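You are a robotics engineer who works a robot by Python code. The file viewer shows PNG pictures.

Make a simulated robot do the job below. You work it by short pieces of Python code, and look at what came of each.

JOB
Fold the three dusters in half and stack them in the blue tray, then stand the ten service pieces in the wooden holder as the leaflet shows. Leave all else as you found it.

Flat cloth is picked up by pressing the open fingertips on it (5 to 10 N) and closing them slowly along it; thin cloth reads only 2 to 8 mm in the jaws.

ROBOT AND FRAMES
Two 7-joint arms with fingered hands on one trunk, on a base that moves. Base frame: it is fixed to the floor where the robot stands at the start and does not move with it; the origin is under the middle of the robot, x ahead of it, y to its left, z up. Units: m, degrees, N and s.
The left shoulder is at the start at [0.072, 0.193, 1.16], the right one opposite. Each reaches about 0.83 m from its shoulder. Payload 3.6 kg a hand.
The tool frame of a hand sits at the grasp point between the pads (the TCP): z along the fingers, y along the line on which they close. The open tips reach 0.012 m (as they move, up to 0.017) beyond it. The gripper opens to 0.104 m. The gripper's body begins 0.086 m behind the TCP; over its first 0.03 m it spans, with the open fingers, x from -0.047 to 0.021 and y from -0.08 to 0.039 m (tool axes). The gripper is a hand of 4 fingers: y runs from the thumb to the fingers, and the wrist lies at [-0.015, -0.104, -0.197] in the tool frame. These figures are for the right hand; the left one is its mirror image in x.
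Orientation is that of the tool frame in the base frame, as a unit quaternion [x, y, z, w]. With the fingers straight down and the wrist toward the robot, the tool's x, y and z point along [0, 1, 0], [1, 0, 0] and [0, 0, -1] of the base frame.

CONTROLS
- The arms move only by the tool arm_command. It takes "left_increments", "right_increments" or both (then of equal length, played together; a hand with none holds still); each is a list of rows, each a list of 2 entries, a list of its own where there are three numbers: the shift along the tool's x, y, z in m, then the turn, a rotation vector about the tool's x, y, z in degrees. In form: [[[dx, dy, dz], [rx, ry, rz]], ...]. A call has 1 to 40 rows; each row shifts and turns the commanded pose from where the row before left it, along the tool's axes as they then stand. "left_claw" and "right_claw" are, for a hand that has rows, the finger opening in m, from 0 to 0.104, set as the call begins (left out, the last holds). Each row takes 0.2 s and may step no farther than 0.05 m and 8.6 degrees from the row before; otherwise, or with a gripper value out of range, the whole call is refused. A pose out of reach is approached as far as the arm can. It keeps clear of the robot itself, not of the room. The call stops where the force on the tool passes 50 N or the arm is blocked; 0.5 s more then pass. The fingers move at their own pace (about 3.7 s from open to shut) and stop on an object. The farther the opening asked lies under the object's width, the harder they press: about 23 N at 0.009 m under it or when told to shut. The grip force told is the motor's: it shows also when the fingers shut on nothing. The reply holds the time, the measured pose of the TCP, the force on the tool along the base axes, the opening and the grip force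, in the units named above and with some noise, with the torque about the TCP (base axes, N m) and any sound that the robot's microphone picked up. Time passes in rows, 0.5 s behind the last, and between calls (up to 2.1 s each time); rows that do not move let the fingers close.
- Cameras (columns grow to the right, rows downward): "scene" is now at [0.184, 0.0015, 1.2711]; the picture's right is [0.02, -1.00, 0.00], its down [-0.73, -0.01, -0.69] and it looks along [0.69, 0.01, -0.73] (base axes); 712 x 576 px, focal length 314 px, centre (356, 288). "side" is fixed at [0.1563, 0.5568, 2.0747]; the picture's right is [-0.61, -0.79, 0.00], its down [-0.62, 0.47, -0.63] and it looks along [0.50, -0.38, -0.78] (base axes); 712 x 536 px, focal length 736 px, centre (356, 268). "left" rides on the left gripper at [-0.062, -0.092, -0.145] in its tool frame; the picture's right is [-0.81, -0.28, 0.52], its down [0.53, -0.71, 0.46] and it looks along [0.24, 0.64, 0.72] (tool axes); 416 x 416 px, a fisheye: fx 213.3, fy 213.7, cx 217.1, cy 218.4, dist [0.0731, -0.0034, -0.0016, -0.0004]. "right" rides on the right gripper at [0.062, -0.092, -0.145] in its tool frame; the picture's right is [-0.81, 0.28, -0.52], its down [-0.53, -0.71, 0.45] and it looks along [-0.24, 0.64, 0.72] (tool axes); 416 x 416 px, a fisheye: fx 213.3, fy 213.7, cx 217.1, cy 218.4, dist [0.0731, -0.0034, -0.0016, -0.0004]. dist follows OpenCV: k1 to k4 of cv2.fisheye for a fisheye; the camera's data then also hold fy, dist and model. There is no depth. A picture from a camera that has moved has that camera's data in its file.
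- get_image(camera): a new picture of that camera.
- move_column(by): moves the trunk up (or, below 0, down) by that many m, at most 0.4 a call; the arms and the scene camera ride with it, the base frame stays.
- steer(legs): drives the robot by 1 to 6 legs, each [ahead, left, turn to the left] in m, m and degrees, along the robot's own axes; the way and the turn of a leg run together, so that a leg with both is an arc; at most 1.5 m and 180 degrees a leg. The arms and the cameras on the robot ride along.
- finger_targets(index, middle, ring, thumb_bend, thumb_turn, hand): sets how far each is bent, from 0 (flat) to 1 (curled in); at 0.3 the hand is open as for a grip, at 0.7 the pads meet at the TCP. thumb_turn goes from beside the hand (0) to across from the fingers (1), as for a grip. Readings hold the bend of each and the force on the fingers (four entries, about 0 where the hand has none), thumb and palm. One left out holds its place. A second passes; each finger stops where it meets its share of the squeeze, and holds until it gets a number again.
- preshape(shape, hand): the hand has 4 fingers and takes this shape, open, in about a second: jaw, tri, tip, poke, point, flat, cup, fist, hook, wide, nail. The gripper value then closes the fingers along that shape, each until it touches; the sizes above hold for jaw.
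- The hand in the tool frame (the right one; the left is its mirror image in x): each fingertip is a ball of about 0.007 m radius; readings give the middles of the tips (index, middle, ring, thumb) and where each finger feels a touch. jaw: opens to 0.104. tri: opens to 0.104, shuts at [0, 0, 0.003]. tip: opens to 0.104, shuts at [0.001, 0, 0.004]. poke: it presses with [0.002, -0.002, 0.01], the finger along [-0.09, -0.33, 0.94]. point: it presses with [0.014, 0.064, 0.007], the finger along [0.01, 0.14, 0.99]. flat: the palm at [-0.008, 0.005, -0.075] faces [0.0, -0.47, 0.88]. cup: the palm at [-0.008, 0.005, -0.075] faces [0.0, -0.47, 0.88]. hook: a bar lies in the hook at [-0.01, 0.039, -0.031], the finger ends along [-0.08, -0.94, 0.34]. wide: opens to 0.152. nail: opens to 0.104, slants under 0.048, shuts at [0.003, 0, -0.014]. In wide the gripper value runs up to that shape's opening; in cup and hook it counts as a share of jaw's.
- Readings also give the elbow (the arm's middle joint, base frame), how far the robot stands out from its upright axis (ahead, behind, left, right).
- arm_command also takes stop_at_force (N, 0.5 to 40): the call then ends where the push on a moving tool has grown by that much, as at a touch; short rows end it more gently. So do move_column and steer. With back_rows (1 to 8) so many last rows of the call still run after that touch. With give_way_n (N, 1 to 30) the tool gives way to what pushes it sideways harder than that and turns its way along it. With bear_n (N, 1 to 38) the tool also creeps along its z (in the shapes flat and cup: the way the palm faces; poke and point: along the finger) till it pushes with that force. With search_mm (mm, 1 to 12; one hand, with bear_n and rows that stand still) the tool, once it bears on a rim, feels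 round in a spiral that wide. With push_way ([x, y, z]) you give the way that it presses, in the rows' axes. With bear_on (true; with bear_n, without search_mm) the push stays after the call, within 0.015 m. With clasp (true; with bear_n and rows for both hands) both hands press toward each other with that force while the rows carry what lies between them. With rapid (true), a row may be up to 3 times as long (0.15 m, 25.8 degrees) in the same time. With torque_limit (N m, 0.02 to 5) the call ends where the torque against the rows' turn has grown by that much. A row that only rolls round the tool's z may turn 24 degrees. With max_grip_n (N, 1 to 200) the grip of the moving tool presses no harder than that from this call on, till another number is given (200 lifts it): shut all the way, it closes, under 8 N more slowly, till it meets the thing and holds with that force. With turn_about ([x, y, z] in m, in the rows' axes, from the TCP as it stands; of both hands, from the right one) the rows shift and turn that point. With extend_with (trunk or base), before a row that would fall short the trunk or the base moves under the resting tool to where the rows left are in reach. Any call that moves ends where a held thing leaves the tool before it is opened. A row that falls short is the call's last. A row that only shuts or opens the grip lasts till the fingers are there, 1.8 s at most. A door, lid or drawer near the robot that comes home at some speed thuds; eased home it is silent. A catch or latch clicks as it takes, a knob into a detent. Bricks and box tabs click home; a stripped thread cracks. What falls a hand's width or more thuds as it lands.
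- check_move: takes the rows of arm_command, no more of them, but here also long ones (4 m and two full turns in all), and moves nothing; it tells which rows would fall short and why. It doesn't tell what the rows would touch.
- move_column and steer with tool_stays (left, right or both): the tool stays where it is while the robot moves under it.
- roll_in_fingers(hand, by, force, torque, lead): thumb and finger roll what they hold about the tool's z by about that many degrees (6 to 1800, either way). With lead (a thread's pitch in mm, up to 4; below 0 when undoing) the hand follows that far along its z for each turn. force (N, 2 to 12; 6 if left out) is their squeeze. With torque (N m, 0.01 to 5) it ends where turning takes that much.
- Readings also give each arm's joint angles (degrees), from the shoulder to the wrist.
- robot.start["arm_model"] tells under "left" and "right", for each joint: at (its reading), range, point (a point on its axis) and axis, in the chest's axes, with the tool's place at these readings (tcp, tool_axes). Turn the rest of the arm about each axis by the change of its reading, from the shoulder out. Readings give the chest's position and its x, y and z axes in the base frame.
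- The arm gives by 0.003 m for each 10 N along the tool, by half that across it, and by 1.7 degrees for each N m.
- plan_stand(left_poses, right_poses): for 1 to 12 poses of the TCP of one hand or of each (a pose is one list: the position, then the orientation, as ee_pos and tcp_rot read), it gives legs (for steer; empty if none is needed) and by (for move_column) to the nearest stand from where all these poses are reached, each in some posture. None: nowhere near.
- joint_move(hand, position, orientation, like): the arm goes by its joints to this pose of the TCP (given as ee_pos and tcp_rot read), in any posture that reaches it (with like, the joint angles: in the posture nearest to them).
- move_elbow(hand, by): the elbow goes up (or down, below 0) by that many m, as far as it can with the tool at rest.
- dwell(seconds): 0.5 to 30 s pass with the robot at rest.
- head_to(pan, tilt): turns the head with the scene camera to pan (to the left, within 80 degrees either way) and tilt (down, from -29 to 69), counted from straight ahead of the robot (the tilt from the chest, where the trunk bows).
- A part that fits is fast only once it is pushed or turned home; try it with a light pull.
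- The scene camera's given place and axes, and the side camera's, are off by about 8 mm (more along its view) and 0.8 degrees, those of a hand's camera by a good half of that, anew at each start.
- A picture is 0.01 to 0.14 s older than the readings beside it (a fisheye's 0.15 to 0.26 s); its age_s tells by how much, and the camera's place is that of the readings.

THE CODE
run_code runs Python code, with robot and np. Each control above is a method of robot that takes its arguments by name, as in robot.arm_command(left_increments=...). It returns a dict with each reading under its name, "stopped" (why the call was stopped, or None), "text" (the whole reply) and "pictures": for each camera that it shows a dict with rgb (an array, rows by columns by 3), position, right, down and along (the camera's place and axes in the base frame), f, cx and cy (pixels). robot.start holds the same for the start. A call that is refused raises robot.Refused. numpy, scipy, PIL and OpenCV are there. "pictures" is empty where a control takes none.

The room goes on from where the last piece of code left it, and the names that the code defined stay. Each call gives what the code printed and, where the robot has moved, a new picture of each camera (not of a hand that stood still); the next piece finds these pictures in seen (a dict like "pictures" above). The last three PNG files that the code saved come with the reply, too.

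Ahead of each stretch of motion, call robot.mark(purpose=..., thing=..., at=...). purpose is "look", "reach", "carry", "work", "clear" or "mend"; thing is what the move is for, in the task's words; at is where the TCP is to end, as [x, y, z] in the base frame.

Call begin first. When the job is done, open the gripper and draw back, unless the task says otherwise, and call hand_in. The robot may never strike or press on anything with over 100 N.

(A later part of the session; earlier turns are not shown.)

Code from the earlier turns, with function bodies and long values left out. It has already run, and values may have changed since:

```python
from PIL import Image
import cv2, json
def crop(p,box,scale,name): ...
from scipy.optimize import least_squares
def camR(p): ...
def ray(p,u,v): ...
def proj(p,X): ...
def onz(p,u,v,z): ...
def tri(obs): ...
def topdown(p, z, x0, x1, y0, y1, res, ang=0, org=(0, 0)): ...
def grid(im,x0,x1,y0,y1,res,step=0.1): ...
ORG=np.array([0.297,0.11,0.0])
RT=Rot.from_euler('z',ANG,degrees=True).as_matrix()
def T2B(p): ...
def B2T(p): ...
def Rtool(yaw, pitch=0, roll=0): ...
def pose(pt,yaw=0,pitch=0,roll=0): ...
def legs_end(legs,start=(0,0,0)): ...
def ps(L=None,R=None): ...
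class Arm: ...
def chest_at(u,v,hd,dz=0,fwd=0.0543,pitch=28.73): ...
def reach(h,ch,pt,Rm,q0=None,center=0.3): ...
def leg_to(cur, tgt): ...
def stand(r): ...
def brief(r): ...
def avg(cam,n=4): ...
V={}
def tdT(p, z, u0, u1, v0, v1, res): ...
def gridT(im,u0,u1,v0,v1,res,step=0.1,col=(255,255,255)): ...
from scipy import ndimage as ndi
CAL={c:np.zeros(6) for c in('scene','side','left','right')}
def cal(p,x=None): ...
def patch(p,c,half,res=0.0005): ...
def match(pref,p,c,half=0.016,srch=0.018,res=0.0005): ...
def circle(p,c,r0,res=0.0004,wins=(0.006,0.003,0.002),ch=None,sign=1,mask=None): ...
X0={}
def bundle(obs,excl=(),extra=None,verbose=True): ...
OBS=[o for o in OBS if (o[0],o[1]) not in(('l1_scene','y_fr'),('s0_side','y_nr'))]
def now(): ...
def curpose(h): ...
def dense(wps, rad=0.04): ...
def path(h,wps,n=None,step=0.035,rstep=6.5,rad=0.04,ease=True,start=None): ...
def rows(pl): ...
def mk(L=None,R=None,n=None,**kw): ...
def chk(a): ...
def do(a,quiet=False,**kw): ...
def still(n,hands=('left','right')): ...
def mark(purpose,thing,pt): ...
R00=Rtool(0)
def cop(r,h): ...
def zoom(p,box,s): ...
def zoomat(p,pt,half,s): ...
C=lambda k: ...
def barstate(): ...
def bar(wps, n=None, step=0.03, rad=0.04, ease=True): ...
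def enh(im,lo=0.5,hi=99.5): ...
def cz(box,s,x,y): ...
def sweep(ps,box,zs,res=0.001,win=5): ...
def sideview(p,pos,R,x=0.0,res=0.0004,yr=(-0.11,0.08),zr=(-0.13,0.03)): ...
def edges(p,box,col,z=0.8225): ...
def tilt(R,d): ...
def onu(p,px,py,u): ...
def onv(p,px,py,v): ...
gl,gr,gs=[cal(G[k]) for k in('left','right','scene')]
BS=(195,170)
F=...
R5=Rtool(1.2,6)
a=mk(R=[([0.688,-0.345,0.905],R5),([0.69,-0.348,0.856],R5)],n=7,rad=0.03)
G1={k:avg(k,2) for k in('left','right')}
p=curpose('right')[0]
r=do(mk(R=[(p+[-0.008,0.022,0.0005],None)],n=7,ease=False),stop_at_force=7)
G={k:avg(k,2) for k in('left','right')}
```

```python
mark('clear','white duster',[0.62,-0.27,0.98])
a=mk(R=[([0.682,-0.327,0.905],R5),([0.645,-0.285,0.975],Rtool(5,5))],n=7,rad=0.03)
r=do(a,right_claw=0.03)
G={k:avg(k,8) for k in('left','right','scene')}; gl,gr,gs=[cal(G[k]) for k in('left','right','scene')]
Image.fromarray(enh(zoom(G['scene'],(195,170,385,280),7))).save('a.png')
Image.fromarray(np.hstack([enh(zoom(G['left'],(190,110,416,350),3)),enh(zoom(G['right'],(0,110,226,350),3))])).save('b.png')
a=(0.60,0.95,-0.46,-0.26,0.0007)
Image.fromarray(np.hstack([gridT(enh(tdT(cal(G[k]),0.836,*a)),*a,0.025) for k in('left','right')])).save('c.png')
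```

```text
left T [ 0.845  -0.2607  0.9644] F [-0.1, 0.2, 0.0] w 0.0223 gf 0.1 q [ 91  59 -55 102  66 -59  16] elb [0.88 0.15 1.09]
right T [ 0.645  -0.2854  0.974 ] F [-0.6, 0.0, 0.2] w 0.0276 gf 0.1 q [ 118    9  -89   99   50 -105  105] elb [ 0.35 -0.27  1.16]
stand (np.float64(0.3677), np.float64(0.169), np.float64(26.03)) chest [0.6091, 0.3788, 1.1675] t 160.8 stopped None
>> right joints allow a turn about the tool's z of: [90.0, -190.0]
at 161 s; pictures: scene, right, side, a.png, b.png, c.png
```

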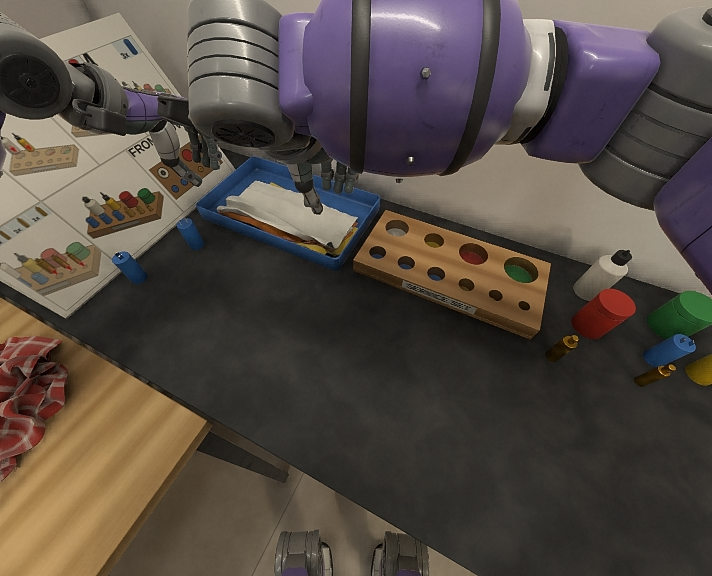

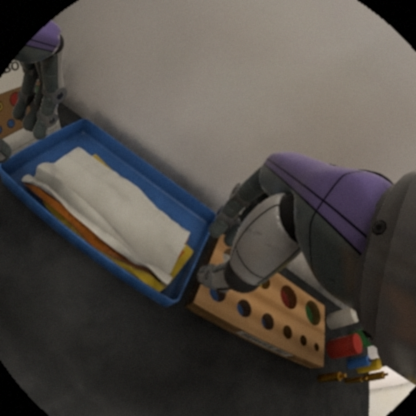

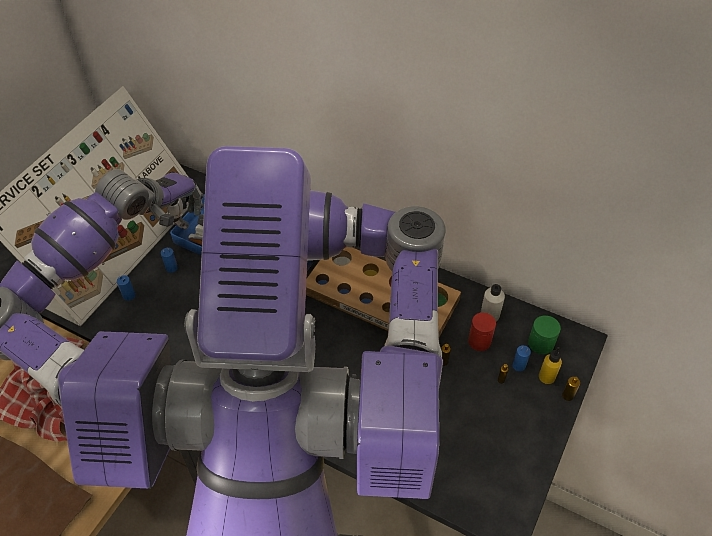

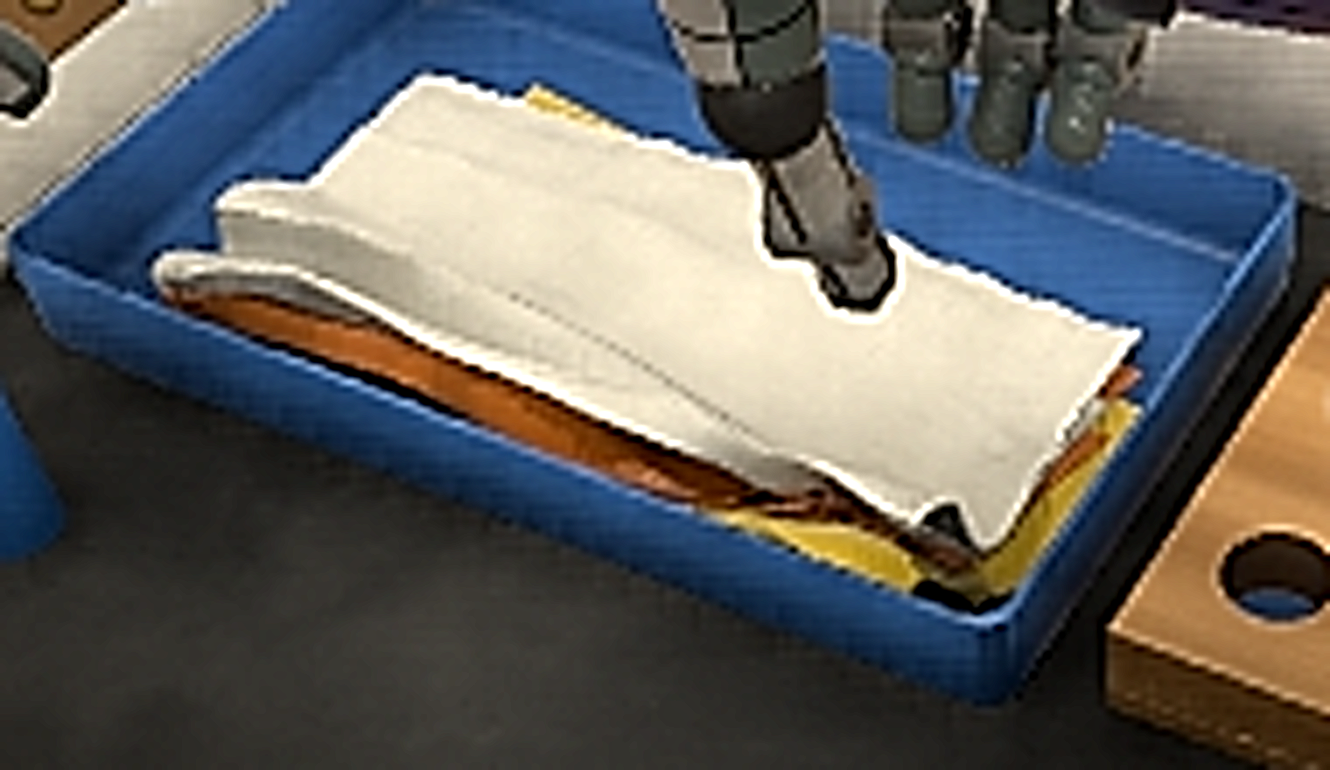

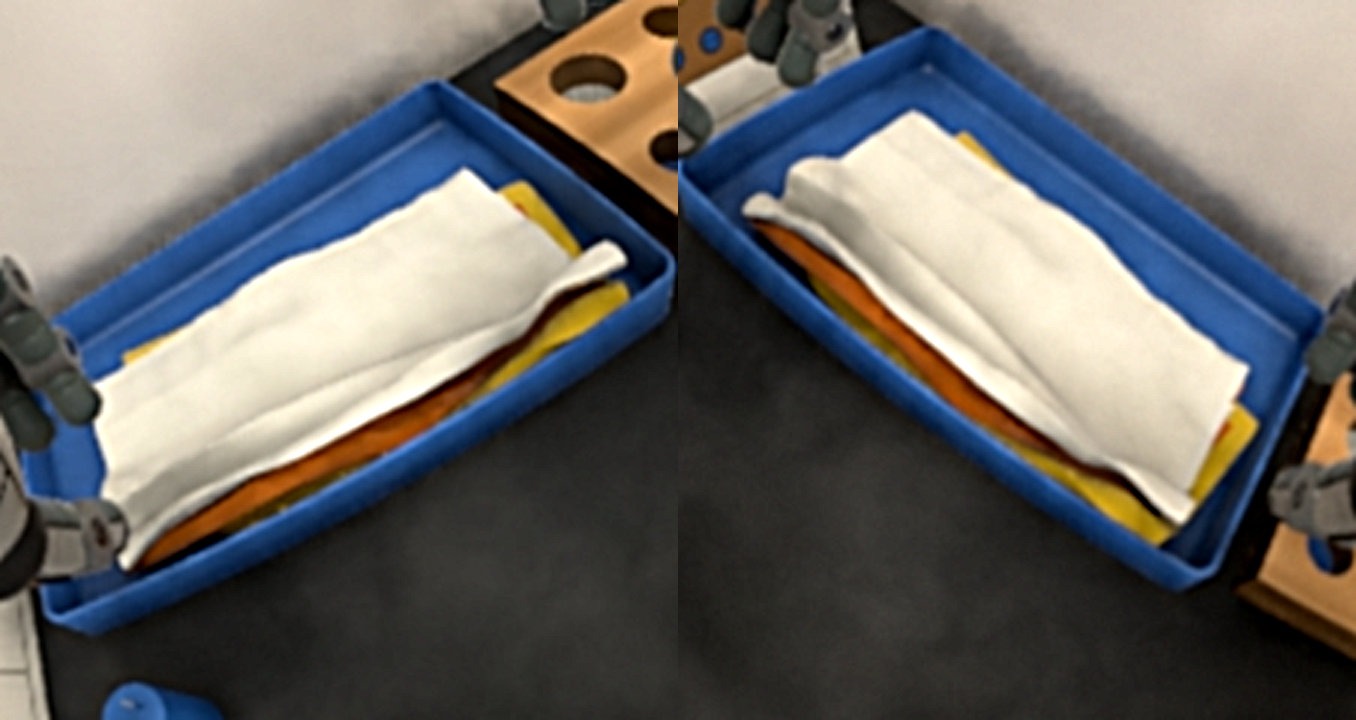

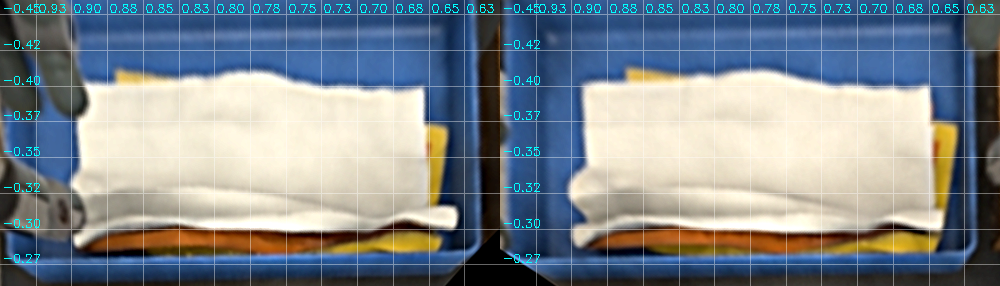

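```python
for k in('scene','left','right','side'): V['s8_'+k]=avg(k,6)
HR={'hW':0.0214,'hY':0.0172,'hR':0.0242,'hG':0.0272,'hB1':0.01425,'hB2':0.01425,'hB3':0.01425,'hL':0.0123,'hM':0.0102,'hS':0.0082}
def addholes(k,only=None,verbose=True):
    p=cal(V[k]); out=[]
    for h,r0 in HR.items():
        if only and h not in only: continue
        X=X0[h]; Xb=T2B(X); d=Xb-p['position']; dist=np.linalg.norm(d)
        if d@p['along']/dist<0.45 or -d[2]/dist<0.45: continue
        ring=proj(p,ORG+(X+np.stack([np.cos(np.arange(8)*0.785),np.sin(np.arange(8)*0.785),np.zeros(8)],1)*(r0+0.004))@RT.T)
        H_,W_=p['rgb'].shape[:2]
        if (ring<3).any() or (ring[:,0]>W_-4).any() or (ring[:,1]>H_-4).any(): continue
        col=p['rgb'][ring[:,1].round().astype(int),ring[:,0].round().astype(int)].astype(float)
        if ((col[:,0]>1.55*col[:,2])&(col[:,0]>1.15*col[:,1])&(col[:,0]>60)).sum()<8: continue
        c,r,e=circle(p,X,r0,wins=(0.004,0.002))
        if e<0.0006 and abs(r-r0)<0.0016:
            OBS[:]=[o for o in OBS if (o[0],o[1])!=(k,h)]
            OBS.append((k,h,*proj(p,T2B(c)),0.25 if V[k]['cam'] in('scene','side') else 0.35)); out.append('%s(%.1f,%.1f)'%(h,*((c-X)[:2]*1000)))
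    if verbose: print(k,' '.join(out))
for k in V:
    if k[1] in '2345678' and k[0]=='s': addholes(k)
def extra(Cc,X):
    return np.array([(np.mean([X[n][2] for n in X if n[1]=='_'])-0.8225)/0.001])
bundle(OBS,extra=extra)
```

```text
s2_scene hY(-0.0,-0.3) hG(-0.0,-0.1)
s2_left 
s2_right 
s2_side hW(0.0,0.0) hY(-0.0,-0.1) hR(-0.1,0.0) hG(0.1,-0.1) hB1(0.1,-0.2) hB2(0.1,-0.2) hB3(0.2,0.2) hL(0.1,-0.1) hM(-0.1,-0.1) hS(-0.1,0.1)
s3_scene hR(-0.8,-0.8) hG(-1.0,-1.0) hB1(0.5,-2.9) hB2(-0.1,-1.0) hB3(-0.5,-0.5) hL(-0.7,-0.7) hM(-1.0,-0.8) hS(-1.2,-0.6)
s3_left hY(-1.5,2.7) hB2(1.3,-4.1)
s3_right hG(-1.6,-1.7) hB2(-1.2,3.7) hB3(3.2,2.9) hM(-1.4,-1.8) hS(-1.8,-1.3)
s3_side hY(-0.2,-0.3) hG(0.1,-0.0) hB1(-1.4,0.3) hB2(-0.3,-1.3) hL(0.1,-0.1) hM(-0.1,-0.1) hS(-0.2,0.2)
s4_scene hW(-0.4,-0.8) hY(-0.5,-0.9) hR(-0.9,-0.8) hG(-1.0,-0.9) hB1(-0.2,-0.9) hB2(-0.4,-0.9) hB3(-0.5,-0.4) hL(-0.7,-0.7) hM(-1.0,-0.7) hS(-1.2,-0.6)
s4_left 
s4_right hW(-1.9,-2.5) hY(-2.3,-2.3) hR(-2.8,-1.7)
s5_scene 
s5_left hW(2.0,-0.8) hY(2.3,-1.5) hR(1.4,-1.8) hB1(1.6,-1.5) hB2(2.0,-1.5) hB3(1.8,-1.4)
s5_right hW(-0.8,0.2) hY(-0.2,0.5) hB1(-0.7,-1.0) hB2(-0.6,-1.2)
s5_side hW(-0.0,0.0) hY(-0.0,-0.1) hR(-0.1,0.0) hG(0.1,-0.0) hB2(0.1,-0.2) hB3(0.2,0.2) hL(0.1,-0.1) hM(-0.1,-0.1) hS(-0.1,0.2)
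s6_scene hW(-0.0,-0.7) hY(-0.1,-1.0) hR(-0.2,-0.9) hG(-0.3,-1.1) hB1(0.3,-1.1) hB2(0.1,-0.9) hB3(-0.0,-0.6) hL(-0.2,-0.7) hM(-0.4,-0.7) hS(-0.5,-0.6)
s6_left 
s6_right 
s6_side hW(-0.1,0.1) hY(-0.0,-0.1) hR(-0.1,0.0) hG(0.1,-0.0) hB2(0.1,-0.2) hB3(0.2,0.2) hL(0.1,-0.1) hM(-0.1,-0.1) hS(-0.1,0.1)
s7_scene hW(-0.4,-0.9) hY(-0.6,-0.9) hR(-0.8,-0.8) hG(-1.0,-1.0) hB1(-0.2,-0.9) hB2(-0.6,-0.8) hB3(-0.5,-0.5) hL(-0.8,-0.7) hM(-1.0,-0.8) hS(-1.3,-0.6)
s7_left 
s7_right hW(-1.2,-1.3) hY(-1.3,-1.3) hR(-1.7,-1.1) hG(-2.2,-0.6) hB1(-1.3,-1.6) hB2(-1.6,-1.3) hB3(-1.9,-0.7) hM(-2.1,-0.5) hS(-1.7,-0.5)
s7_side hW(-0.1,0.1) hB1(0.1,-0.2) hB2(0.1,-0.2) hB3(0.2,0.2)
s8_scene hW(-0.2,-0.8) hY(-0.4,-1.0) hR(-0.6,-0.8) hG(-0.8,-0.9) hB1(-0.0,-0.9) hB2(-0.3,-0.9) hB3(-0.3,-0.4) hL(-0.6,-0.6) hM(-0.9,-0.9) hS(-1.0,-0.5)
s8_left hW(2.4,0.2)
s8_right hR(-1.4,-0.4) hG(-2.5,-0.3) hB2(-1.5,-0.9) hB3(-1.9,-0.6) hL(-2.6,-1.0) hM(-3.0,-0.8)
s8_side hY(-0.0,-0.1) hB1(0.1,-0.2) hB2(0.1,-0.2) hB3(0.2,0.2)
scene [1.1 1.4 2.9] [ 0.12 -0.12 -0.96] +- [0.5 0.6 0.7] [0.05 0.04 0.02]
side [ 2.8 -3.   2.2] [-0.37 -0.2   0.09] +- [3.5 3.7 1.5] [0.14 0.13 0.06]
left [ 2.4 -4.   4.6] [-0.22  0.24  0.29] +- [0.9 0.8 0.8] [0.07 0.1  0.06]
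right [ 1.9  6.  -0.3] [-0.2   0.15  0.26] +- [0.7 0.6 0.6] [0.06 0.06 0.02]
hB1 [ 0.5734 -0.3257  0.8503] [0.3 0.3 0.9]
hB2 [ 0.5215 -0.3266  0.8504] [0.2 0.3 0.9]
hB3 [ 0.4694 -0.3275  0.8503] [0.2 0.3 0.9]
hG [ 0.3476 -0.3996  0.8504] [0.3 0.3 0.9]
hL [ 0.4194 -0.3284  0.8504] [0.2 0.3 0.9]
hM [ 0.3734 -0.3292  0.8505] [0.2 0.3 0.9]
hR [ 0.4267 -0.3983  0.8503] [0.3 0.3 0.9]
hS [ 0.3303 -0.3301  0.8503] [0.2 0.3 0.9]
hW [ 0.5668 -0.3957  0.8503] [0.3 0.3 0.9]
hY [ 0.4967 -0.3969  0.8504] [0.3 0.3 0.9]
o_fl [ 0.8551 -0.2571  0.824 ] [1.7 1.  1.4]
o_fr [ 0.6033 -0.2551  0.8234] [1.1 0.9 1.3]
o_nl [ 0.8581 -0.0068  0.8243] [1.7 0.7 1.3]
o_nr [ 0.5995 -0.0058  0.8231] [1.1 0.6 1.3]
w_fl [ 0.5599 -0.2599  0.8253] [1.  0.8 1.2]
w_fr [ 0.3139 -0.2621  0.8258] [0.7 0.7 1.2]
w_nl [ 0.565  -0.0119  0.8258] [1.  0.5 1.2]
w_nr [ 0.3123 -0.0094  0.825 ] [0.6 0.4 1.1]
y_fl [ 0.2733 -0.2657  0.8244] [0.7 0.7 1.2]
y_fr [ 0.0261 -0.267   0.8249] [0.4 0.6 1.1]
y_nl [ 0.275  -0.016   0.8249] [0.6 0.4 1.2]
y_nr [ 0.0197 -0.0154  0.8249] [0.5 0.4 1.2]
{'s1_scene': 0.19, 's0_scene': 0.21, 's0_left': 0.49, 's1_left': 0.3, 's0_right': 0.34, 's1_right': 0.34, 's1_side': 0.23, 'l1_scene': 0.22, 's0_side': 0.12, 's2_scene': 0.05, 's2_side': 0.02, 's3_scene': 0.24, 's3_left': 1.78, 's3_right': 1.45, 's3_side': 0.21, 's4_scene': 0.06, 's4_right': 0.25, 's5_left': 0.35, 's5_right': 0.28, 's5_side': 0.02, 's6_scene': 0.07, 's6_side': 0.02, 's7_scene': 0.08, 's7_right': 0.13, 's7_side': 0.02, 's8_scene': 0.05, 's8_left': 0.51, 's8_right': 0.23, 's8_side': 0.02}
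at 161 s; pictures: none, as the robot has not moved
```

```python
bad={('s3_left','hY'),('s3_left','hB2'),('s3_right','hB2'),('s3_right','hB3'),('s3_scene','hB1'),('s3_side','hB1'),('s3_side','hB2')}
OBS[:]=[o for o in OBS if (o[0],o[1]) not in bad and not(o[0][2:]=='_side' and o[0] not in('s0_side','s2_side','s1_side'))]
def extra(Cc,X): return np.array([(np.mean([X[n][2] for n in X if n[1]=='_'])-0.824)/0.0015])
bundle(OBS,extra=extra,verbose=False)
for c in CAL: print(c,(CAL[c][:3]*1000).round(1),np.degrees(CAL[c][3:]).round(2))
for h in HR: print(h,X0[h])
Image.fromarray(enh(zoom(V['s1_scene'],(280,128,435,236),8))).save('a.png')
Image.fromarray(enh(zoom(V['s7_scene'],(535,240,712,400),7))).save('b.png')
Image.fromarray(enh(zoom(V['s7_side'],(430,275,595,410),7))).save('c.png')
```

```text
scene [1.2 1.1 2.7] [ 0.12 -0.12 -0.95]
side [ 2.4 -2.3  2.7] [-0.33 -0.18  0.09]
left [ 2.3 -4.3  4.6] [-0.23  0.25  0.3 ]
right [ 1.9  5.6 -0.5] [-0.22  0.16  0.26]
hW [ 0.5668 -0.3959  0.8504]
hY [ 0.4967 -0.3971  0.8505]
hR [ 0.4267 -0.3984  0.8505]
hG [ 0.3475 -0.3997  0.8506]
hB1 [ 0.5734 -0.3257  0.8505]
hB2 [ 0.5215 -0.3267  0.8505]
hB3 [ 0.4693 -0.3276  0.8505]
hL [ 0.4193 -0.3284  0.8506]
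hM [ 0.3733 -0.3292  0.8506]
hS [ 0.3303 -0.3302  0.8505]
at 161 s; pictures: a.png, b.png, c.png
```

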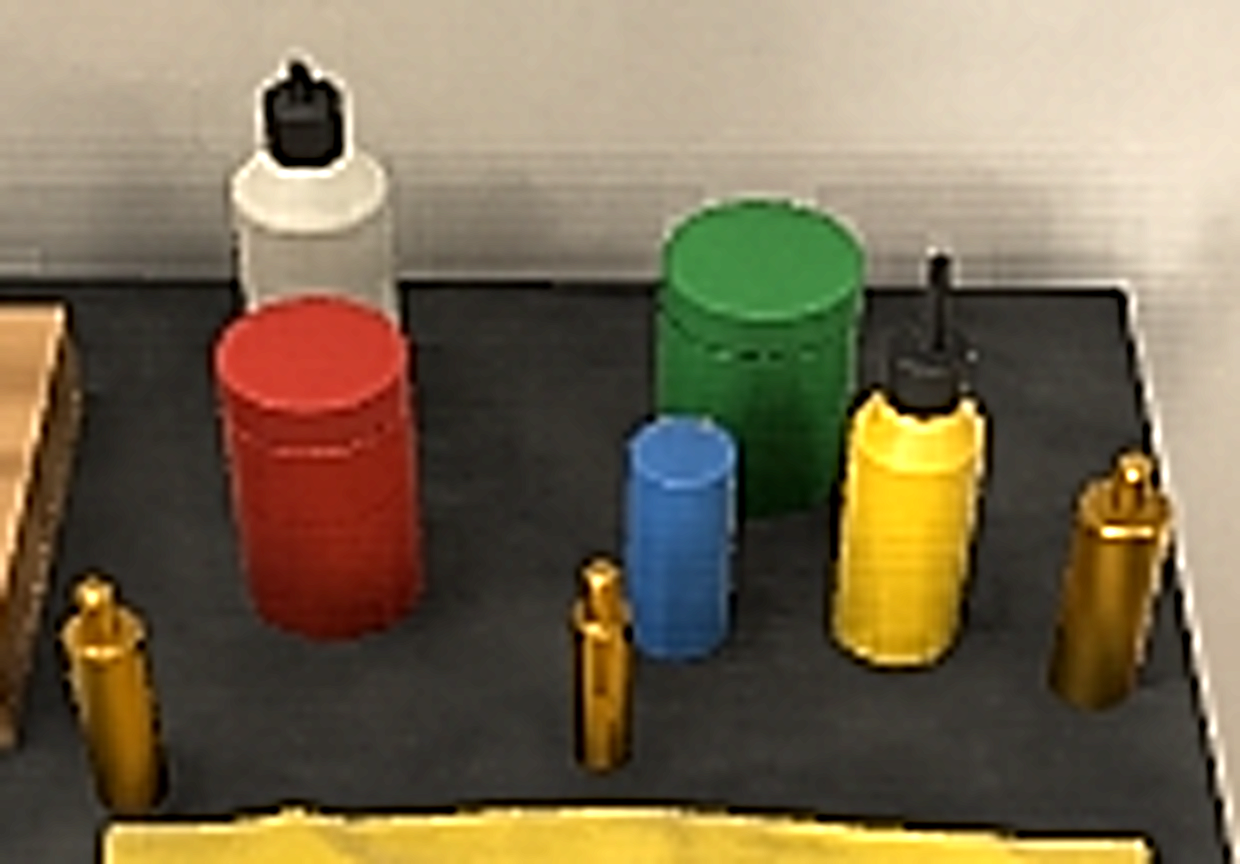

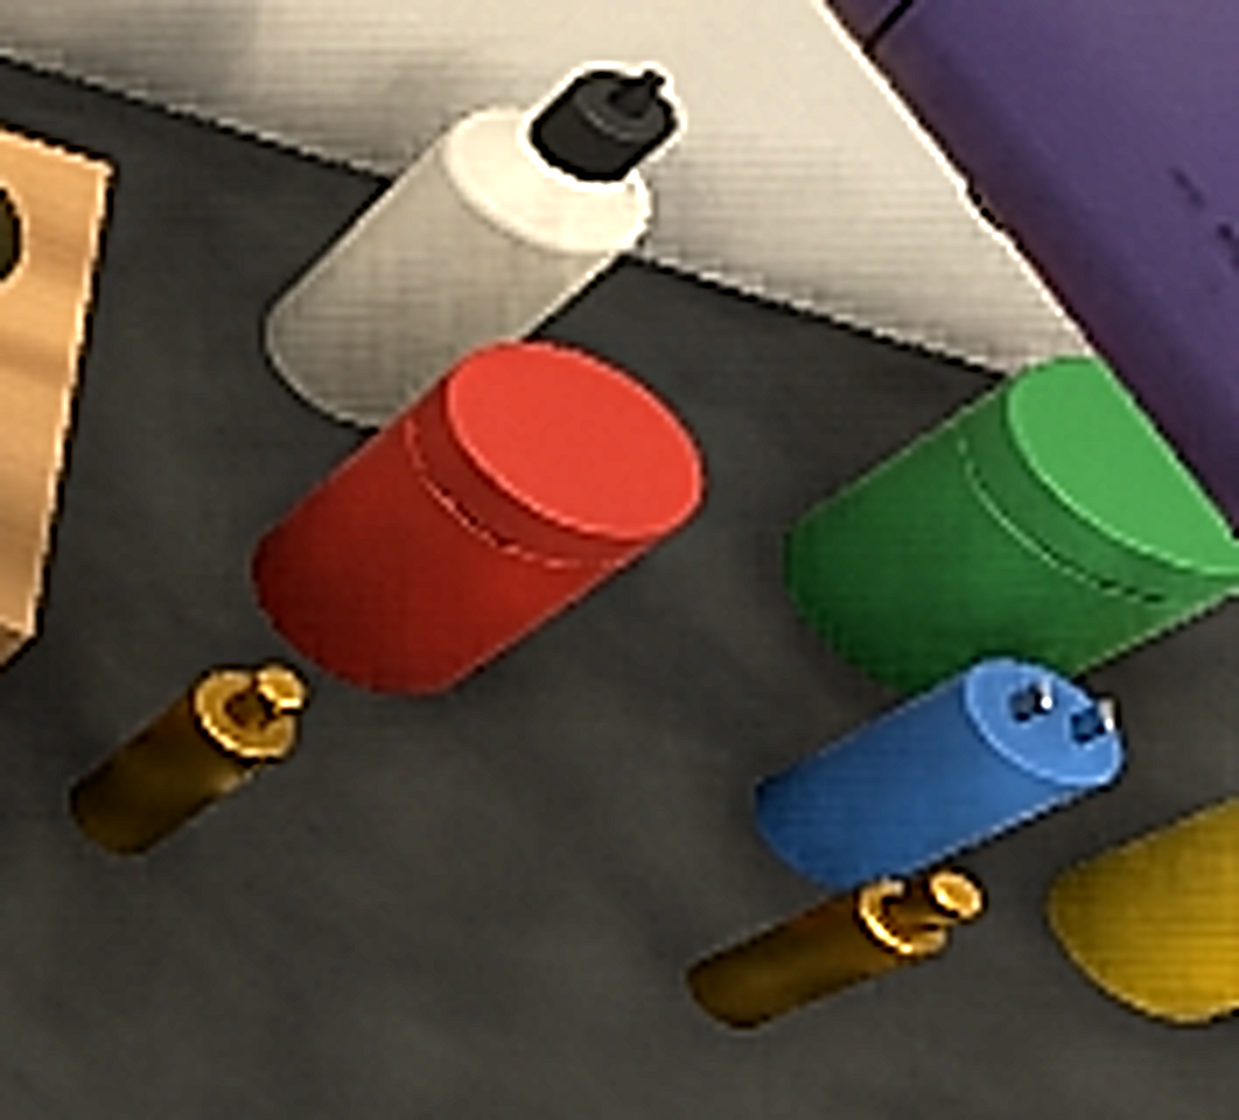

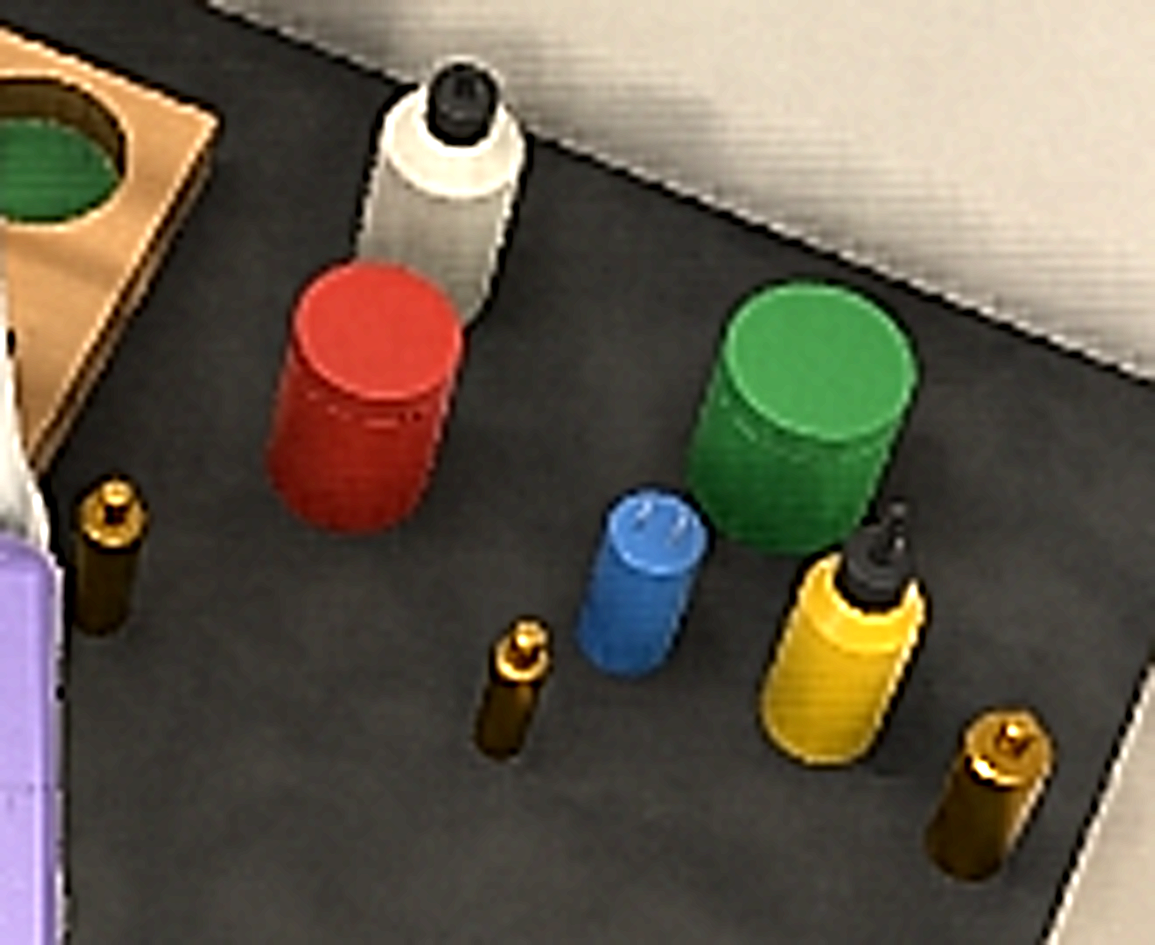

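```python
A_=lambda x,y:(C('s1_scene'),*cz((280,128),8,x,y)); B_=lambda x,y:(C('s7_scene'),*cz((535,240),7,x,y)); D_=lambda x,y:(C('s7_side'),*cz((430,275),7,x,y))
tops={'white':[A_(310,190),B_(545,180),D_(453,140)],'white_cap':[A_(303,100),B_(620,107),D_(465,95)],'white_tip':[A_(297,62),B_(657,73)],
'red':[A_(313,355),B_(575,440),D_(378,332)],'green':[A_(763,262),D_(820,360)],'blue3':[A_(683,453),B_(1043,720),D_(657,532)],
'yellow':[A_(917,432),D_(862,600)],'yellow_cap':[A_(930,352),D_(880,555)],'yellow_tip':[A_(940,255),D_(900,503)],
'M':[A_(103,630),B_(245,715),D_(112,515)],'M_knob':[A_(93,592),B_(282,688),D_(115,492)],'S':[A_(602,615),B_(903,918),D_(523,660)],'S_knob':[A_(602,573),B_(955,893),D_(528,633)],'L':[A_(1122,512),D_(1008,748)],'L_knob':[A_(1135,470),D_(1015,733)],
'blue1':[(C('s0_side'),*cz((105,235),9,558,155)),(C('s3_scene'),*cz((100,210),8,660,120))],'blue2':[(C('s0_side'),*cz((105,235),9,163,405)),(C('s3_scene'),*cz((100,210),8,147,395))]}
TP={}
for k,o in tops.items():
    X,e=tri(o); TP[k]=B2T(X); print(k,TP[k],np.abs(e).max())
def sidefit(views,c,r,z0_,z1,wins=(0.004,0.002),fixr=False,axis=None,verbose=False,nz=9):
    c=np.array(c[:2],float)
    for w in wins:
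        rowsA=[];rowsb=[];wts=[];tag=[]
        for p in views:
            o=B2T(p['position']); d=c-o[:2]; D=np.linalg.norm(d); d/=D; n=np.array([-d[1],d[0]])
            if D<1.5*r: continue
            al=np.arcsin(r/D); f=np.sqrt(p['rgb'].astype(np.float32)+2)
            for sgn in(-1,1):
                nn=sgn*np.cos(al)*n-np.sin(al)*d; s=np.arange(-w,w,0.0001); zs=np.linspace(z0_,z1,nz)
                xy=c+(r+s)[:,None]*nn
                W=np.concatenate([np.broadcast_to(xy,(len(zs),)+xy.shape),np.broadcast_to(zs[:,None,None],(len(zs),len(s),1))],-1)
                uv=proj(p,ORG+W@RT.T).astype(np.float32); H_,W_=f.shape[:2]
                if (uv<2).any() or (uv[...,0]>W_-3).any() or (uv[...,1]>H_-3).any(): continue
                I=cv2.remap(f,uv[...,0],uv[...,1],cv2.INTER_CUBIC); I=ndi.uniform_filter1d(I,3,axis=0)
                Gm=np.linalg.norm(ndi.gaussian_filter1d(I,3,axis=1,order=1,mode='nearest'),axis=2)
                res_=np.linalg.norm(B2T(p['position'])-[*c,z1])/p['f']
                for i in range(len(zs)):
                    k=Gm[i].argmax()
                    if 0<k<len(s)-1:
                        rowsA.append([*nn,1.0]); rowsb.append(nn@c+r+s[k]); wts.append(min(1,Gm[i,k]/0.1)*0.0015/res_); tag.append(p['cam'])
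        A=np.array(rowsA); b=np.array(rowsb); wt=np.array(wts)
        if fixr:
            s_=least_squares(lambda x:(A@np.r_[x,r]-b)*wt,c,loss='cauchy',f_scale=0.0004,x_scale=0.001); c=s_.x
        else:
            s_=least_squares(lambda x:(A@x-b)*wt,[*c,r],loss='cauchy',f_scale=0.0004,x_scale=0.001); c=s_.x[:2]; r=s_.x[2]
    return c,r,float(np.median(np.abs(A@np.r_[c,r]-b))),len(b)
PC={}
vs=[C(k) for k in('s0_scene','s1_scene','s7_scene','s3_scene','s7_side','s6_scene')]
vh=[C(k) for k in('s2_left','s2_right','s0_right','s0_left','s1_left','s1_right')]
for k,r0 in dict(white=0.019,red=0.022,green=0.025,blue3=0.012,yellow=0.015,M=0.008,S=0.006,L=0.010).items():
    c,r,e,n=sidefit(vs,TP[k],r0,0.828,TP[k][2]-0.008); c2,r2,e2,n2=sidefit(vh,TP[k],r0,0.828,TP[k][2]-0.008)
    print(k,c,round(r*2000,1),round(e*1000,2),n,'| hand',c2,round(r2*2000,1),round(e2*1000,2),n2); PC[k]=dict(c=c,r=r,top=TP[k][2])
for k in('blue1','blue2'):
    c,r,e,n=sidefit([C(x) for x in('s3_scene','s7_scene','s0_side','s5_scene','s8_left','s5_left','s3_left')],TP[k],0.012,0.828,TP[k][2]-0.008); print(k,c,round(r*2000,1),round(e*1000,2),n); PC[k]=dict(c=c,r=r,top=TP[k][2])
```

```text
white [ 0.2348 -0.4319  0.8901] 0.3
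white_cap [ 0.2346 -0.4315  0.9137] 0.2
white_tip [ 0.2349 -0.4312  0.9241] 0.3
red [ 0.2275 -0.3602  0.8909] 0.2
green [ 0.1181 -0.4188  0.8802] 0.0
blue3 [ 0.1377 -0.3464  0.8759] 0.4
yellow [ 0.0815 -0.3511  0.8792] 0.0
yellow_cap [ 0.0811 -0.3517  0.901 ] 0.2
yellow_tip [ 0.0814 -0.3527  0.9253] 0.1
M [ 0.2705 -0.2824  0.8712] 0.3
M_knob [ 0.2706 -0.2819  0.8831] 0.3
S [ 0.1558 -0.2978  0.866 ] 0.2
S_knob [ 0.1562 -0.2981  0.8782] 0.3
L [ 0.0325 -0.331   0.8726] 0.1
L_knob [ 0.0327 -0.3258  0.8884] 0.2
blue1 [ 0.8888 -0.2131  0.8744] 0.1
blue2 [ 0.9207 -0.1094  0.8749] 0.2
white [ 0.2347 -0.4315] 40.5 0.11 108 | hand [ 0.2351 -0.4322] 42.2 0.63 108
red [ 0.2278 -0.3606] 46.2 0.28 108 | hand [ 0.2272 -0.3603] 45.7 0.83 108
green [ 0.118  -0.4168] 52.3 0.27 90 | hand [ 0.1182 -0.4182] 52.3 0.68 99
blue3 [ 0.1376 -0.3462] 26.4 0.2 108 | hand [ 0.1377 -0.3486] 27.6 0.57 108
yellow [ 0.0812 -0.3494] 32.6 0.17 72 | hand [ 0.0812 -0.3502] 33.5 0.34 99
M [ 0.2707 -0.2823] 17.2 0.45 108 | hand [ 0.2695 -0.2827] 15.8 0.74 108
S [ 0.1559 -0.2982] 13.6 0.22 108 | hand [ 0.1558 -0.2998] 12.1 0.64 108
L [ 0.0315 -0.3287] 21.6 0.3 72 | hand [ 0.0321 -0.3309] 20.0 0.51 90
blue1 [ 0.887  -0.2112] 26.1 0.4 126
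blue2 [ 0.9198 -0.1087] 25.9 0.39 90
at 161 s; pictures: none, as the robot has not moved
```

```python
p=C('s1_scene')
for px in((470,328),(520,329),(570,330),(300,371)): print('floor line',B2T(onz(p,*px,0.0)))
for k,px in(('s7_scene',cz((535,240),7,200,120)),('s7_scene',cz((535,240),7,850,330)),('s7_side',cz((430,275),7,800,245)),('s7_side',cz((430,275),7,300,40))): print('table edge',B2T(onz(C(k),*px,0.82)))
def tool_from_cam(p):
    h=p['cam']; return h
ims=[]
for key,pos,Rm,x in (('s2_left',[0.0528,-0.1455,0.8514],R00,0.014),('s2_right',[0.2446,-0.1452,0.8519],R00,-0.014),('s6_left',[0.3474,-0.1384,0.8323],tilt(R00,-0.77),0.014)):
    ims.append(sideview(C(key),np.array(pos),Rm,x=x))
Image.fromarray(np.hstack(ims)).save('a.png')
Image.fromarray(enh(zoom(V['s7_scene'],(0,10,230,320),4.3))).save('b.png')
Image.fromarray(enh(zoom(V['s1_scene'],(440,290,620,350),6))).save('c.png')
```

```text
floor line [-0.3623 -0.51    0.    ]
floor line [-0.5874 -0.5111  0.    ]
floor line [-0.8122 -0.5122  0.    ]
floor line [ 0.3779 -0.2906  0.    ]
table edge [ 0.2753 -0.4979  0.82  ]
table edge [ 0.1252 -0.4994  0.82  ]
table edge [ 0.141  -0.4994  0.82  ]
table edge [ 0.3017 -0.4983  0.82  ]
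at 161 s; pictures: a.png, b.png, c.png
```

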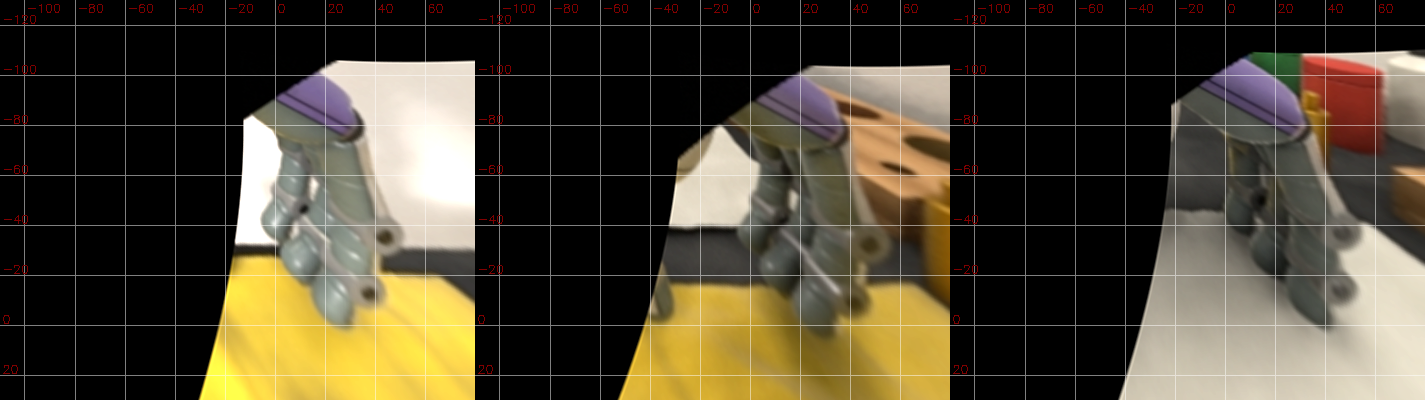

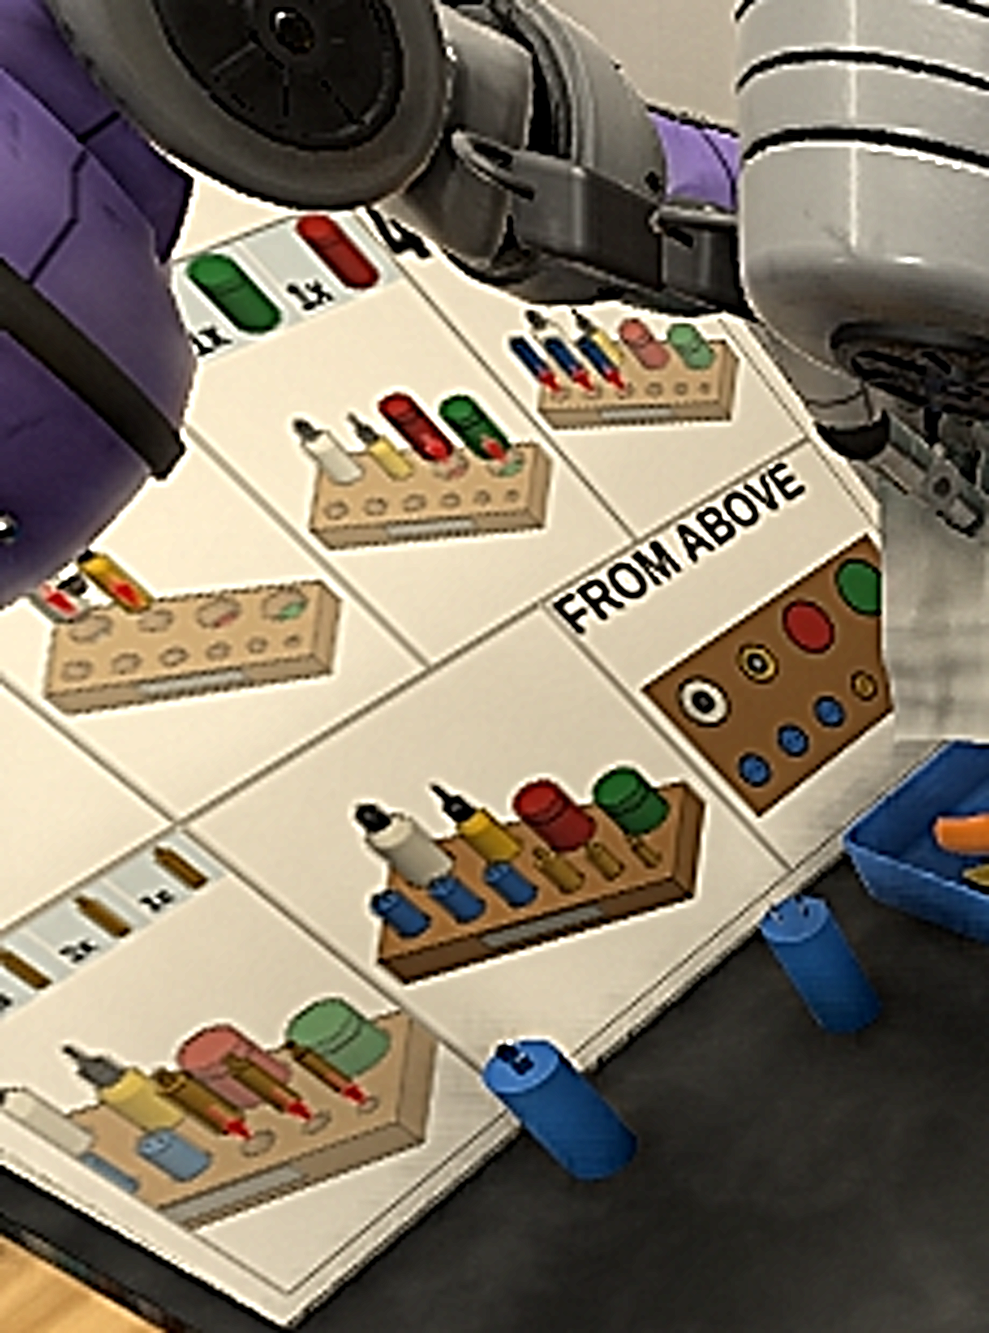

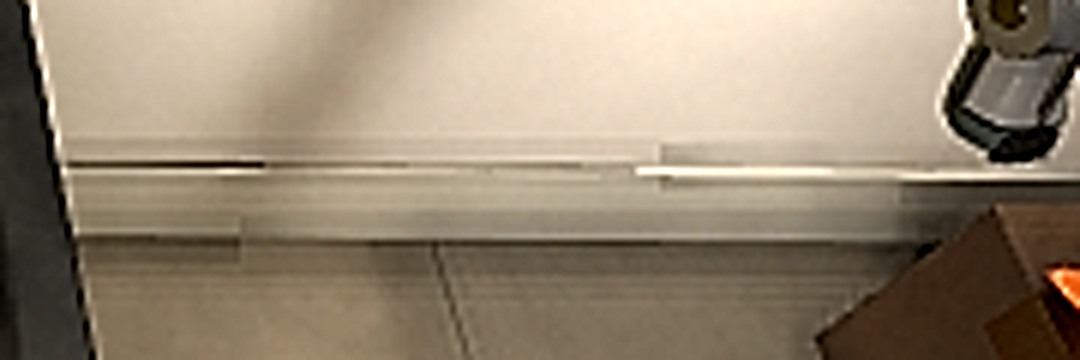

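```python
for k,r_ in dict(white=0.020,red=0.023,green=0.026,blue3=0.013,yellow=0.016,M=0.009,S=0.007,L=0.011,blue1=0.013,blue2=0.013).items(): PC[k]['r']=r_
def chest_now():
    r=now(); return np.array(r['chest position']),np.array(r['chest axes']).T
ch=chest_now()
q=now()['right_joint angles']
for n,pt,yaw in [('yellow',[.081,-.349,.872],-5),('yellow',[.081,-.349,.97],-5),('hY',[.497,-.397,.88],5),('white',[.235,-.4315,.88],45),('hW',[.567,-.396,.886],20),('green',[.118,-.417,.872],25),('hG',[.348,-.4,.878],15),('red',[.228,-.36,.882],10),('blue3',[.138,-.346,.868],25),('hB3',[.469,-.328,.874],10),('L',[.0315,-.329,.868],0),('M',[.271,-.282,.864],10),('S',[.156,-.298,.86],10),('hS',[.33,-.33,.866],10)]:
    q,e,ea,el=reach('right',ch,pt,Rtool(yaw),q0=q,center=0.03); print(n,np.round(q),round(e,4),round(ea,1),el.round(2))
q=now()['left_joint angles']
for n,pt,yaw in [('blue1',[.887,-.211,.868],30),('blue2',[.92,-.109,.868],30),('blue2',[.92,-.109,.868],60),('hB2',[.5215,-.327,.874],0),('hB2',[.5215,-.327,.95],10),('hB1',[.573,-.326,.874],0)]:
    q,e,ea,el=reach('left',ch,pt,Rtool(yaw),q0=q,center=0.03); print(n,np.round(q),round(e,4),round(ea,1),el.round(2))
```

```text
yellow [103. 113. -98. 127.  44. -47.  67.] 0.0 0.0 [-0.08 -0.03  1.18]
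yellow [104. 118. -78. 130.  65. -59.  53.] 0.0 0.0 [-0.08 -0.    1.19]
hY [103.  39. -84. 106.  40. -88.  89.] 0.0 0.0 [ 0.18 -0.28  1.09]
white [100.  87. -86. 107.  84. -40.   2.] 0.0 0.0 [-0.03 -0.15  1.15]
hW [104.  31. -84.  97.  42. -79.  75.] 0.0 0.0 [ 0.23 -0.28  1.09]
green [ 93. 101. -85. 108.  78. -32.  15.] 0.0 0.0 [-0.06 -0.09  1.17]
hG [ 97.  69. -81. 122.  42. -70.  72.] 0.0 0.0 [ 0.03 -0.22  1.11]
red [ 92.  94. -82. 133.  42. -59.  72.] 0.0 0.0 [-0.05 -0.12  1.16]
blue3 [ 83. 110. -83. 125.  60. -28.  37.] 0.0 0.0 [-0.07 -0.06  1.21]
hB3 [ 98.  45. -84. 123.  36. -93.  92.] 0.0 0.0 [ 0.15 -0.27  1.07]
L [ 81. 120. -89. 123.  46. -26.  64.] 0.0 0.0 [-0.07 -0.01  1.24]
M [ 86.  88. -83. 143.  32. -69.  85.] 0.0157 2.1 [-0.03 -0.15  1.14]
S [ 81. 111. -87. 139.  30. -42.  78.] 0.0 0.0 [-0.07 -0.05  1.21]
hS [ 87.  73. -77. 136.  34. -79.  85.] 0.0 0.0 [ 0.01 -0.2   1.1 ]
blue1 [ 82.  61. -59. 103.  47. -64.  46.] 0.0 0.0 [0.87 0.18 1.07]
blue2 [ 73.  82. -58. 113.  53. -51.  46.] 0.0 0.0 [0.87 0.27 1.12]
blue2 [ 74.  74. -57. 117.  39. -77.  79.] 0.0 0.0 [0.88 0.24 1.09]
hB2 [ 90.  16. -73. 102.  35. -80.  52.] 0.0 0.0 [ 0.75 -0.03  1.02]
hB2 [100.  13. -72. 104.  41. -92.  64.] 0.0 0.0 [ 0.74 -0.06  1.07]
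hB1 [ 94.  24. -75. 102.  41. -74.  50.] 0.0 0.0 [ 0.78 -0.01  1.04]
at 161 s; pictures: none, as the robot has not moved
```

```python
for st in [(0.34,0.21,4),(0.35,0.20,8)]:
    print(st); ch=chest_at(*st)
    q=now()['right_joint angles']
    for n,pt,yaw in [('yellow',[.081,-.349,.872],-5),('yellow',[.081,-.349,.97],-5),('hY',[.497,-.397,.88],10),('white',[.235,-.4315,.88],40),('hW',[.567,-.396,.886],25),('hW',[.567,-.396,.97],25),('green',[.118,-.417,.872],25),('hG',[.348,-.4,.878],15),('blue3',[.138,-.346,.868],25),('hB3',[.469,-.328,.874],10),('L',[.0315,-.329,.868],0),('M',[.271,-.282,.864],10),('M',[.271,-.282,.95],10),('hS',[.33,-.33,.866],10)]:
        q,e,ea,el=reach('right',ch,pt,Rtool(yaw),q0=q,center=0.03); print(' ',n,np.round(q),round(e,4),round(ea,1),el.round(2))
    q=now()['left_joint angles']
    for n,pt,yaw in [('stay',[.845,-.26,.965],3),('blue1',[.887,-.211,.868],25),('blue2',[.92,-.109,.868],25),('blue2',[.92,-.109,.96],25),('hB2',[.5215,-.327,.874],0),('hB2',[.5215,-.327,.95],0)]:
        q,e,ea,el=reach('left',ch,pt,Rtool(yaw),q0=q,center=0.03); print(' ',n,np.round(q),round(e,4),round(ea,1),el.round(2))
```

```text
(0.34, 0.21, 4)
  yellow [108.  68. -94. 111.  47. -59.  66.] 0.0 0.0 [-0.12 -0.03  1.13]
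  yellow [118.  70. -87. 114.  60. -70.  58.] 0.0 0.0 [-0.12 -0.03  1.16]
  hY [109.   0. -91.  68.  47. -69.  70.] 0.0 0.0 [ 0.2  -0.18  1.11]
  white [109.  42. -90.  81.  81. -46.   5.] 0.0 0.0 [-0.02 -0.13  1.12]
  hW [110. -10. -91.  52.  55. -59.  50.] 0.0 0.0 [ 0.26 -0.17  1.11]
  hW [117. -10. -86.  54.  60. -66.  48.] 0.0 0.0 [ 0.25 -0.17  1.16]
  green [106.  57. -88.  88.  74. -45.  15.] 0.0 0.0 [-0.08 -0.08  1.12]
  hG [106.  28. -88.  91.  47. -65.  60.] 0.0 0.0 [ 0.05 -0.17  1.1 ]
  blue3 [103.  65. -89. 108.  62. -47.  31.] 0.0 0.0 [-0.11 -0.04  1.12]
  hB3 [103.  10. -88.  91.  39. -81.  78.] 0.0 0.0 [ 0.15 -0.18  1.08]
  L [ 99.  77. -86. 111.  52. -51.  52.] 0.0 0.0 [-0.14  0.01  1.13]
  M [ 99.  47. -87. 124.  36. -77.  76.] 0.0 0.0 [-0.04 -0.11  1.08]
  M [109.  48. -82. 127.  50. -84.  73.] 0.0 0.0 [-0.04 -0.12  1.13]
  hS [102.  34. -88. 109.  39. -76.  74.] 0.0 0.0 [ 0.02 -0.15  1.08]
  stay [ 82.  88. -52.  97.  83. -55.  10.] 0.0 0.0 [0.85 0.13 1.15]
  blue1 [ 71.  94. -63. 102.  61. -40.  47.] 0.0 0.0 [0.85 0.16 1.17]
  blue2 [ 65. 112. -73. 108.  65. -20.  46.] 0.0 0.0 [0.83 0.22 1.24]
  blue2 [ 63. 122. -61. 111.  90. -27.  27.] 0.0 0.0 [0.81 0.24 1.29]
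  hB2 [ 74.  40. -49. 112.  33. -83.  48.] 0.0 0.0 [ 0.74 -0.03  1.  ]
  hB2 [ 85.  41. -49. 114.  42. -91.  49.] 0.0 0.0 [ 0.74 -0.05  1.04]
(0.35, 0.2, 8)
  yellow [107.  77. -95. 116.  46. -58.  67.] 0.0 0.0 [-0.11 -0.03  1.14]
  yellow [117.  79. -87. 118.  60. -70.  57.] 0.0 0.0 [-0.12 -0.03  1.16]
  hY [109.   9. -91.  78.  45. -73.  74.] 0.0 0.0 [ 0.19 -0.21  1.11]
  white [109.  52. -91.  88.  80. -44.   8.] 0.0 0.0 [-0.03 -0.14  1.12]
  hW [110.  -0. -91.  65.  52. -62.  57.] 0.0 0.0 [ 0.24 -0.2   1.11]
  hW [117.   0. -86.  67.  58. -70.  54.] 0.0 0.0 [ 0.24 -0.2   1.15]
  green [105.  66. -88.  94.  74. -43.  16.] 0.0 0.0 [-0.08 -0.08  1.12]
  hG [105.  36. -88.  99.  46. -67.  63.] 0.0 0.0 [ 0.05 -0.18  1.1 ]
  blue3 [102.  74. -89. 112.  61. -45.  31.] 0.0 0.0 [-0.11 -0.05  1.13]
  hB3 [103.  17. -88.  99.  38. -84.  82.] 0.0 0.0 [ 0.15 -0.2   1.08]
  L [ 98.  86. -86. 115.  52. -48.  53.] 0.0 0.0 [-0.13  0.01  1.14]
  M [ 97.  55. -87. 130.  35. -77.  78.] 0.0 0.0 [-0.04 -0.12  1.09]
  M [108.  56. -81. 133.  50. -84.  75.] 0.0 0.0 [-0.04 -0.12  1.13]
  hS [101.  42. -87. 116.  38. -77.  77.] 0.0 0.0 [ 0.02 -0.16  1.08]
  stay [ 85.  82. -52.  99.  79. -59.  12.] 0.0 0.0 [0.86 0.13 1.14]
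  blue1 [ 72.  89. -61. 104.  58. -45.  47.] 0.0 0.0 [0.86 0.17 1.15]
  blue2 [ 66. 108. -69. 111.  61. -25.  48.] 0.0 0.0 [0.85 0.23 1.22]
  blue2 [ 66. 117. -57. 114.  83. -33.  32.] 0.0 0.0 [0.83 0.25 1.26]
  hB2 [ 78.  36. -55. 111.  33. -84.  49.] 0.0 0.0 [ 0.74 -0.03  1.  ]
  hB2 [ 88.  36. -54. 113.  42. -91.  51.] 0.0 0.0 [ 0.75 -0.06  1.04]
at 161 s; pictures: none, as the robot has not moved
```

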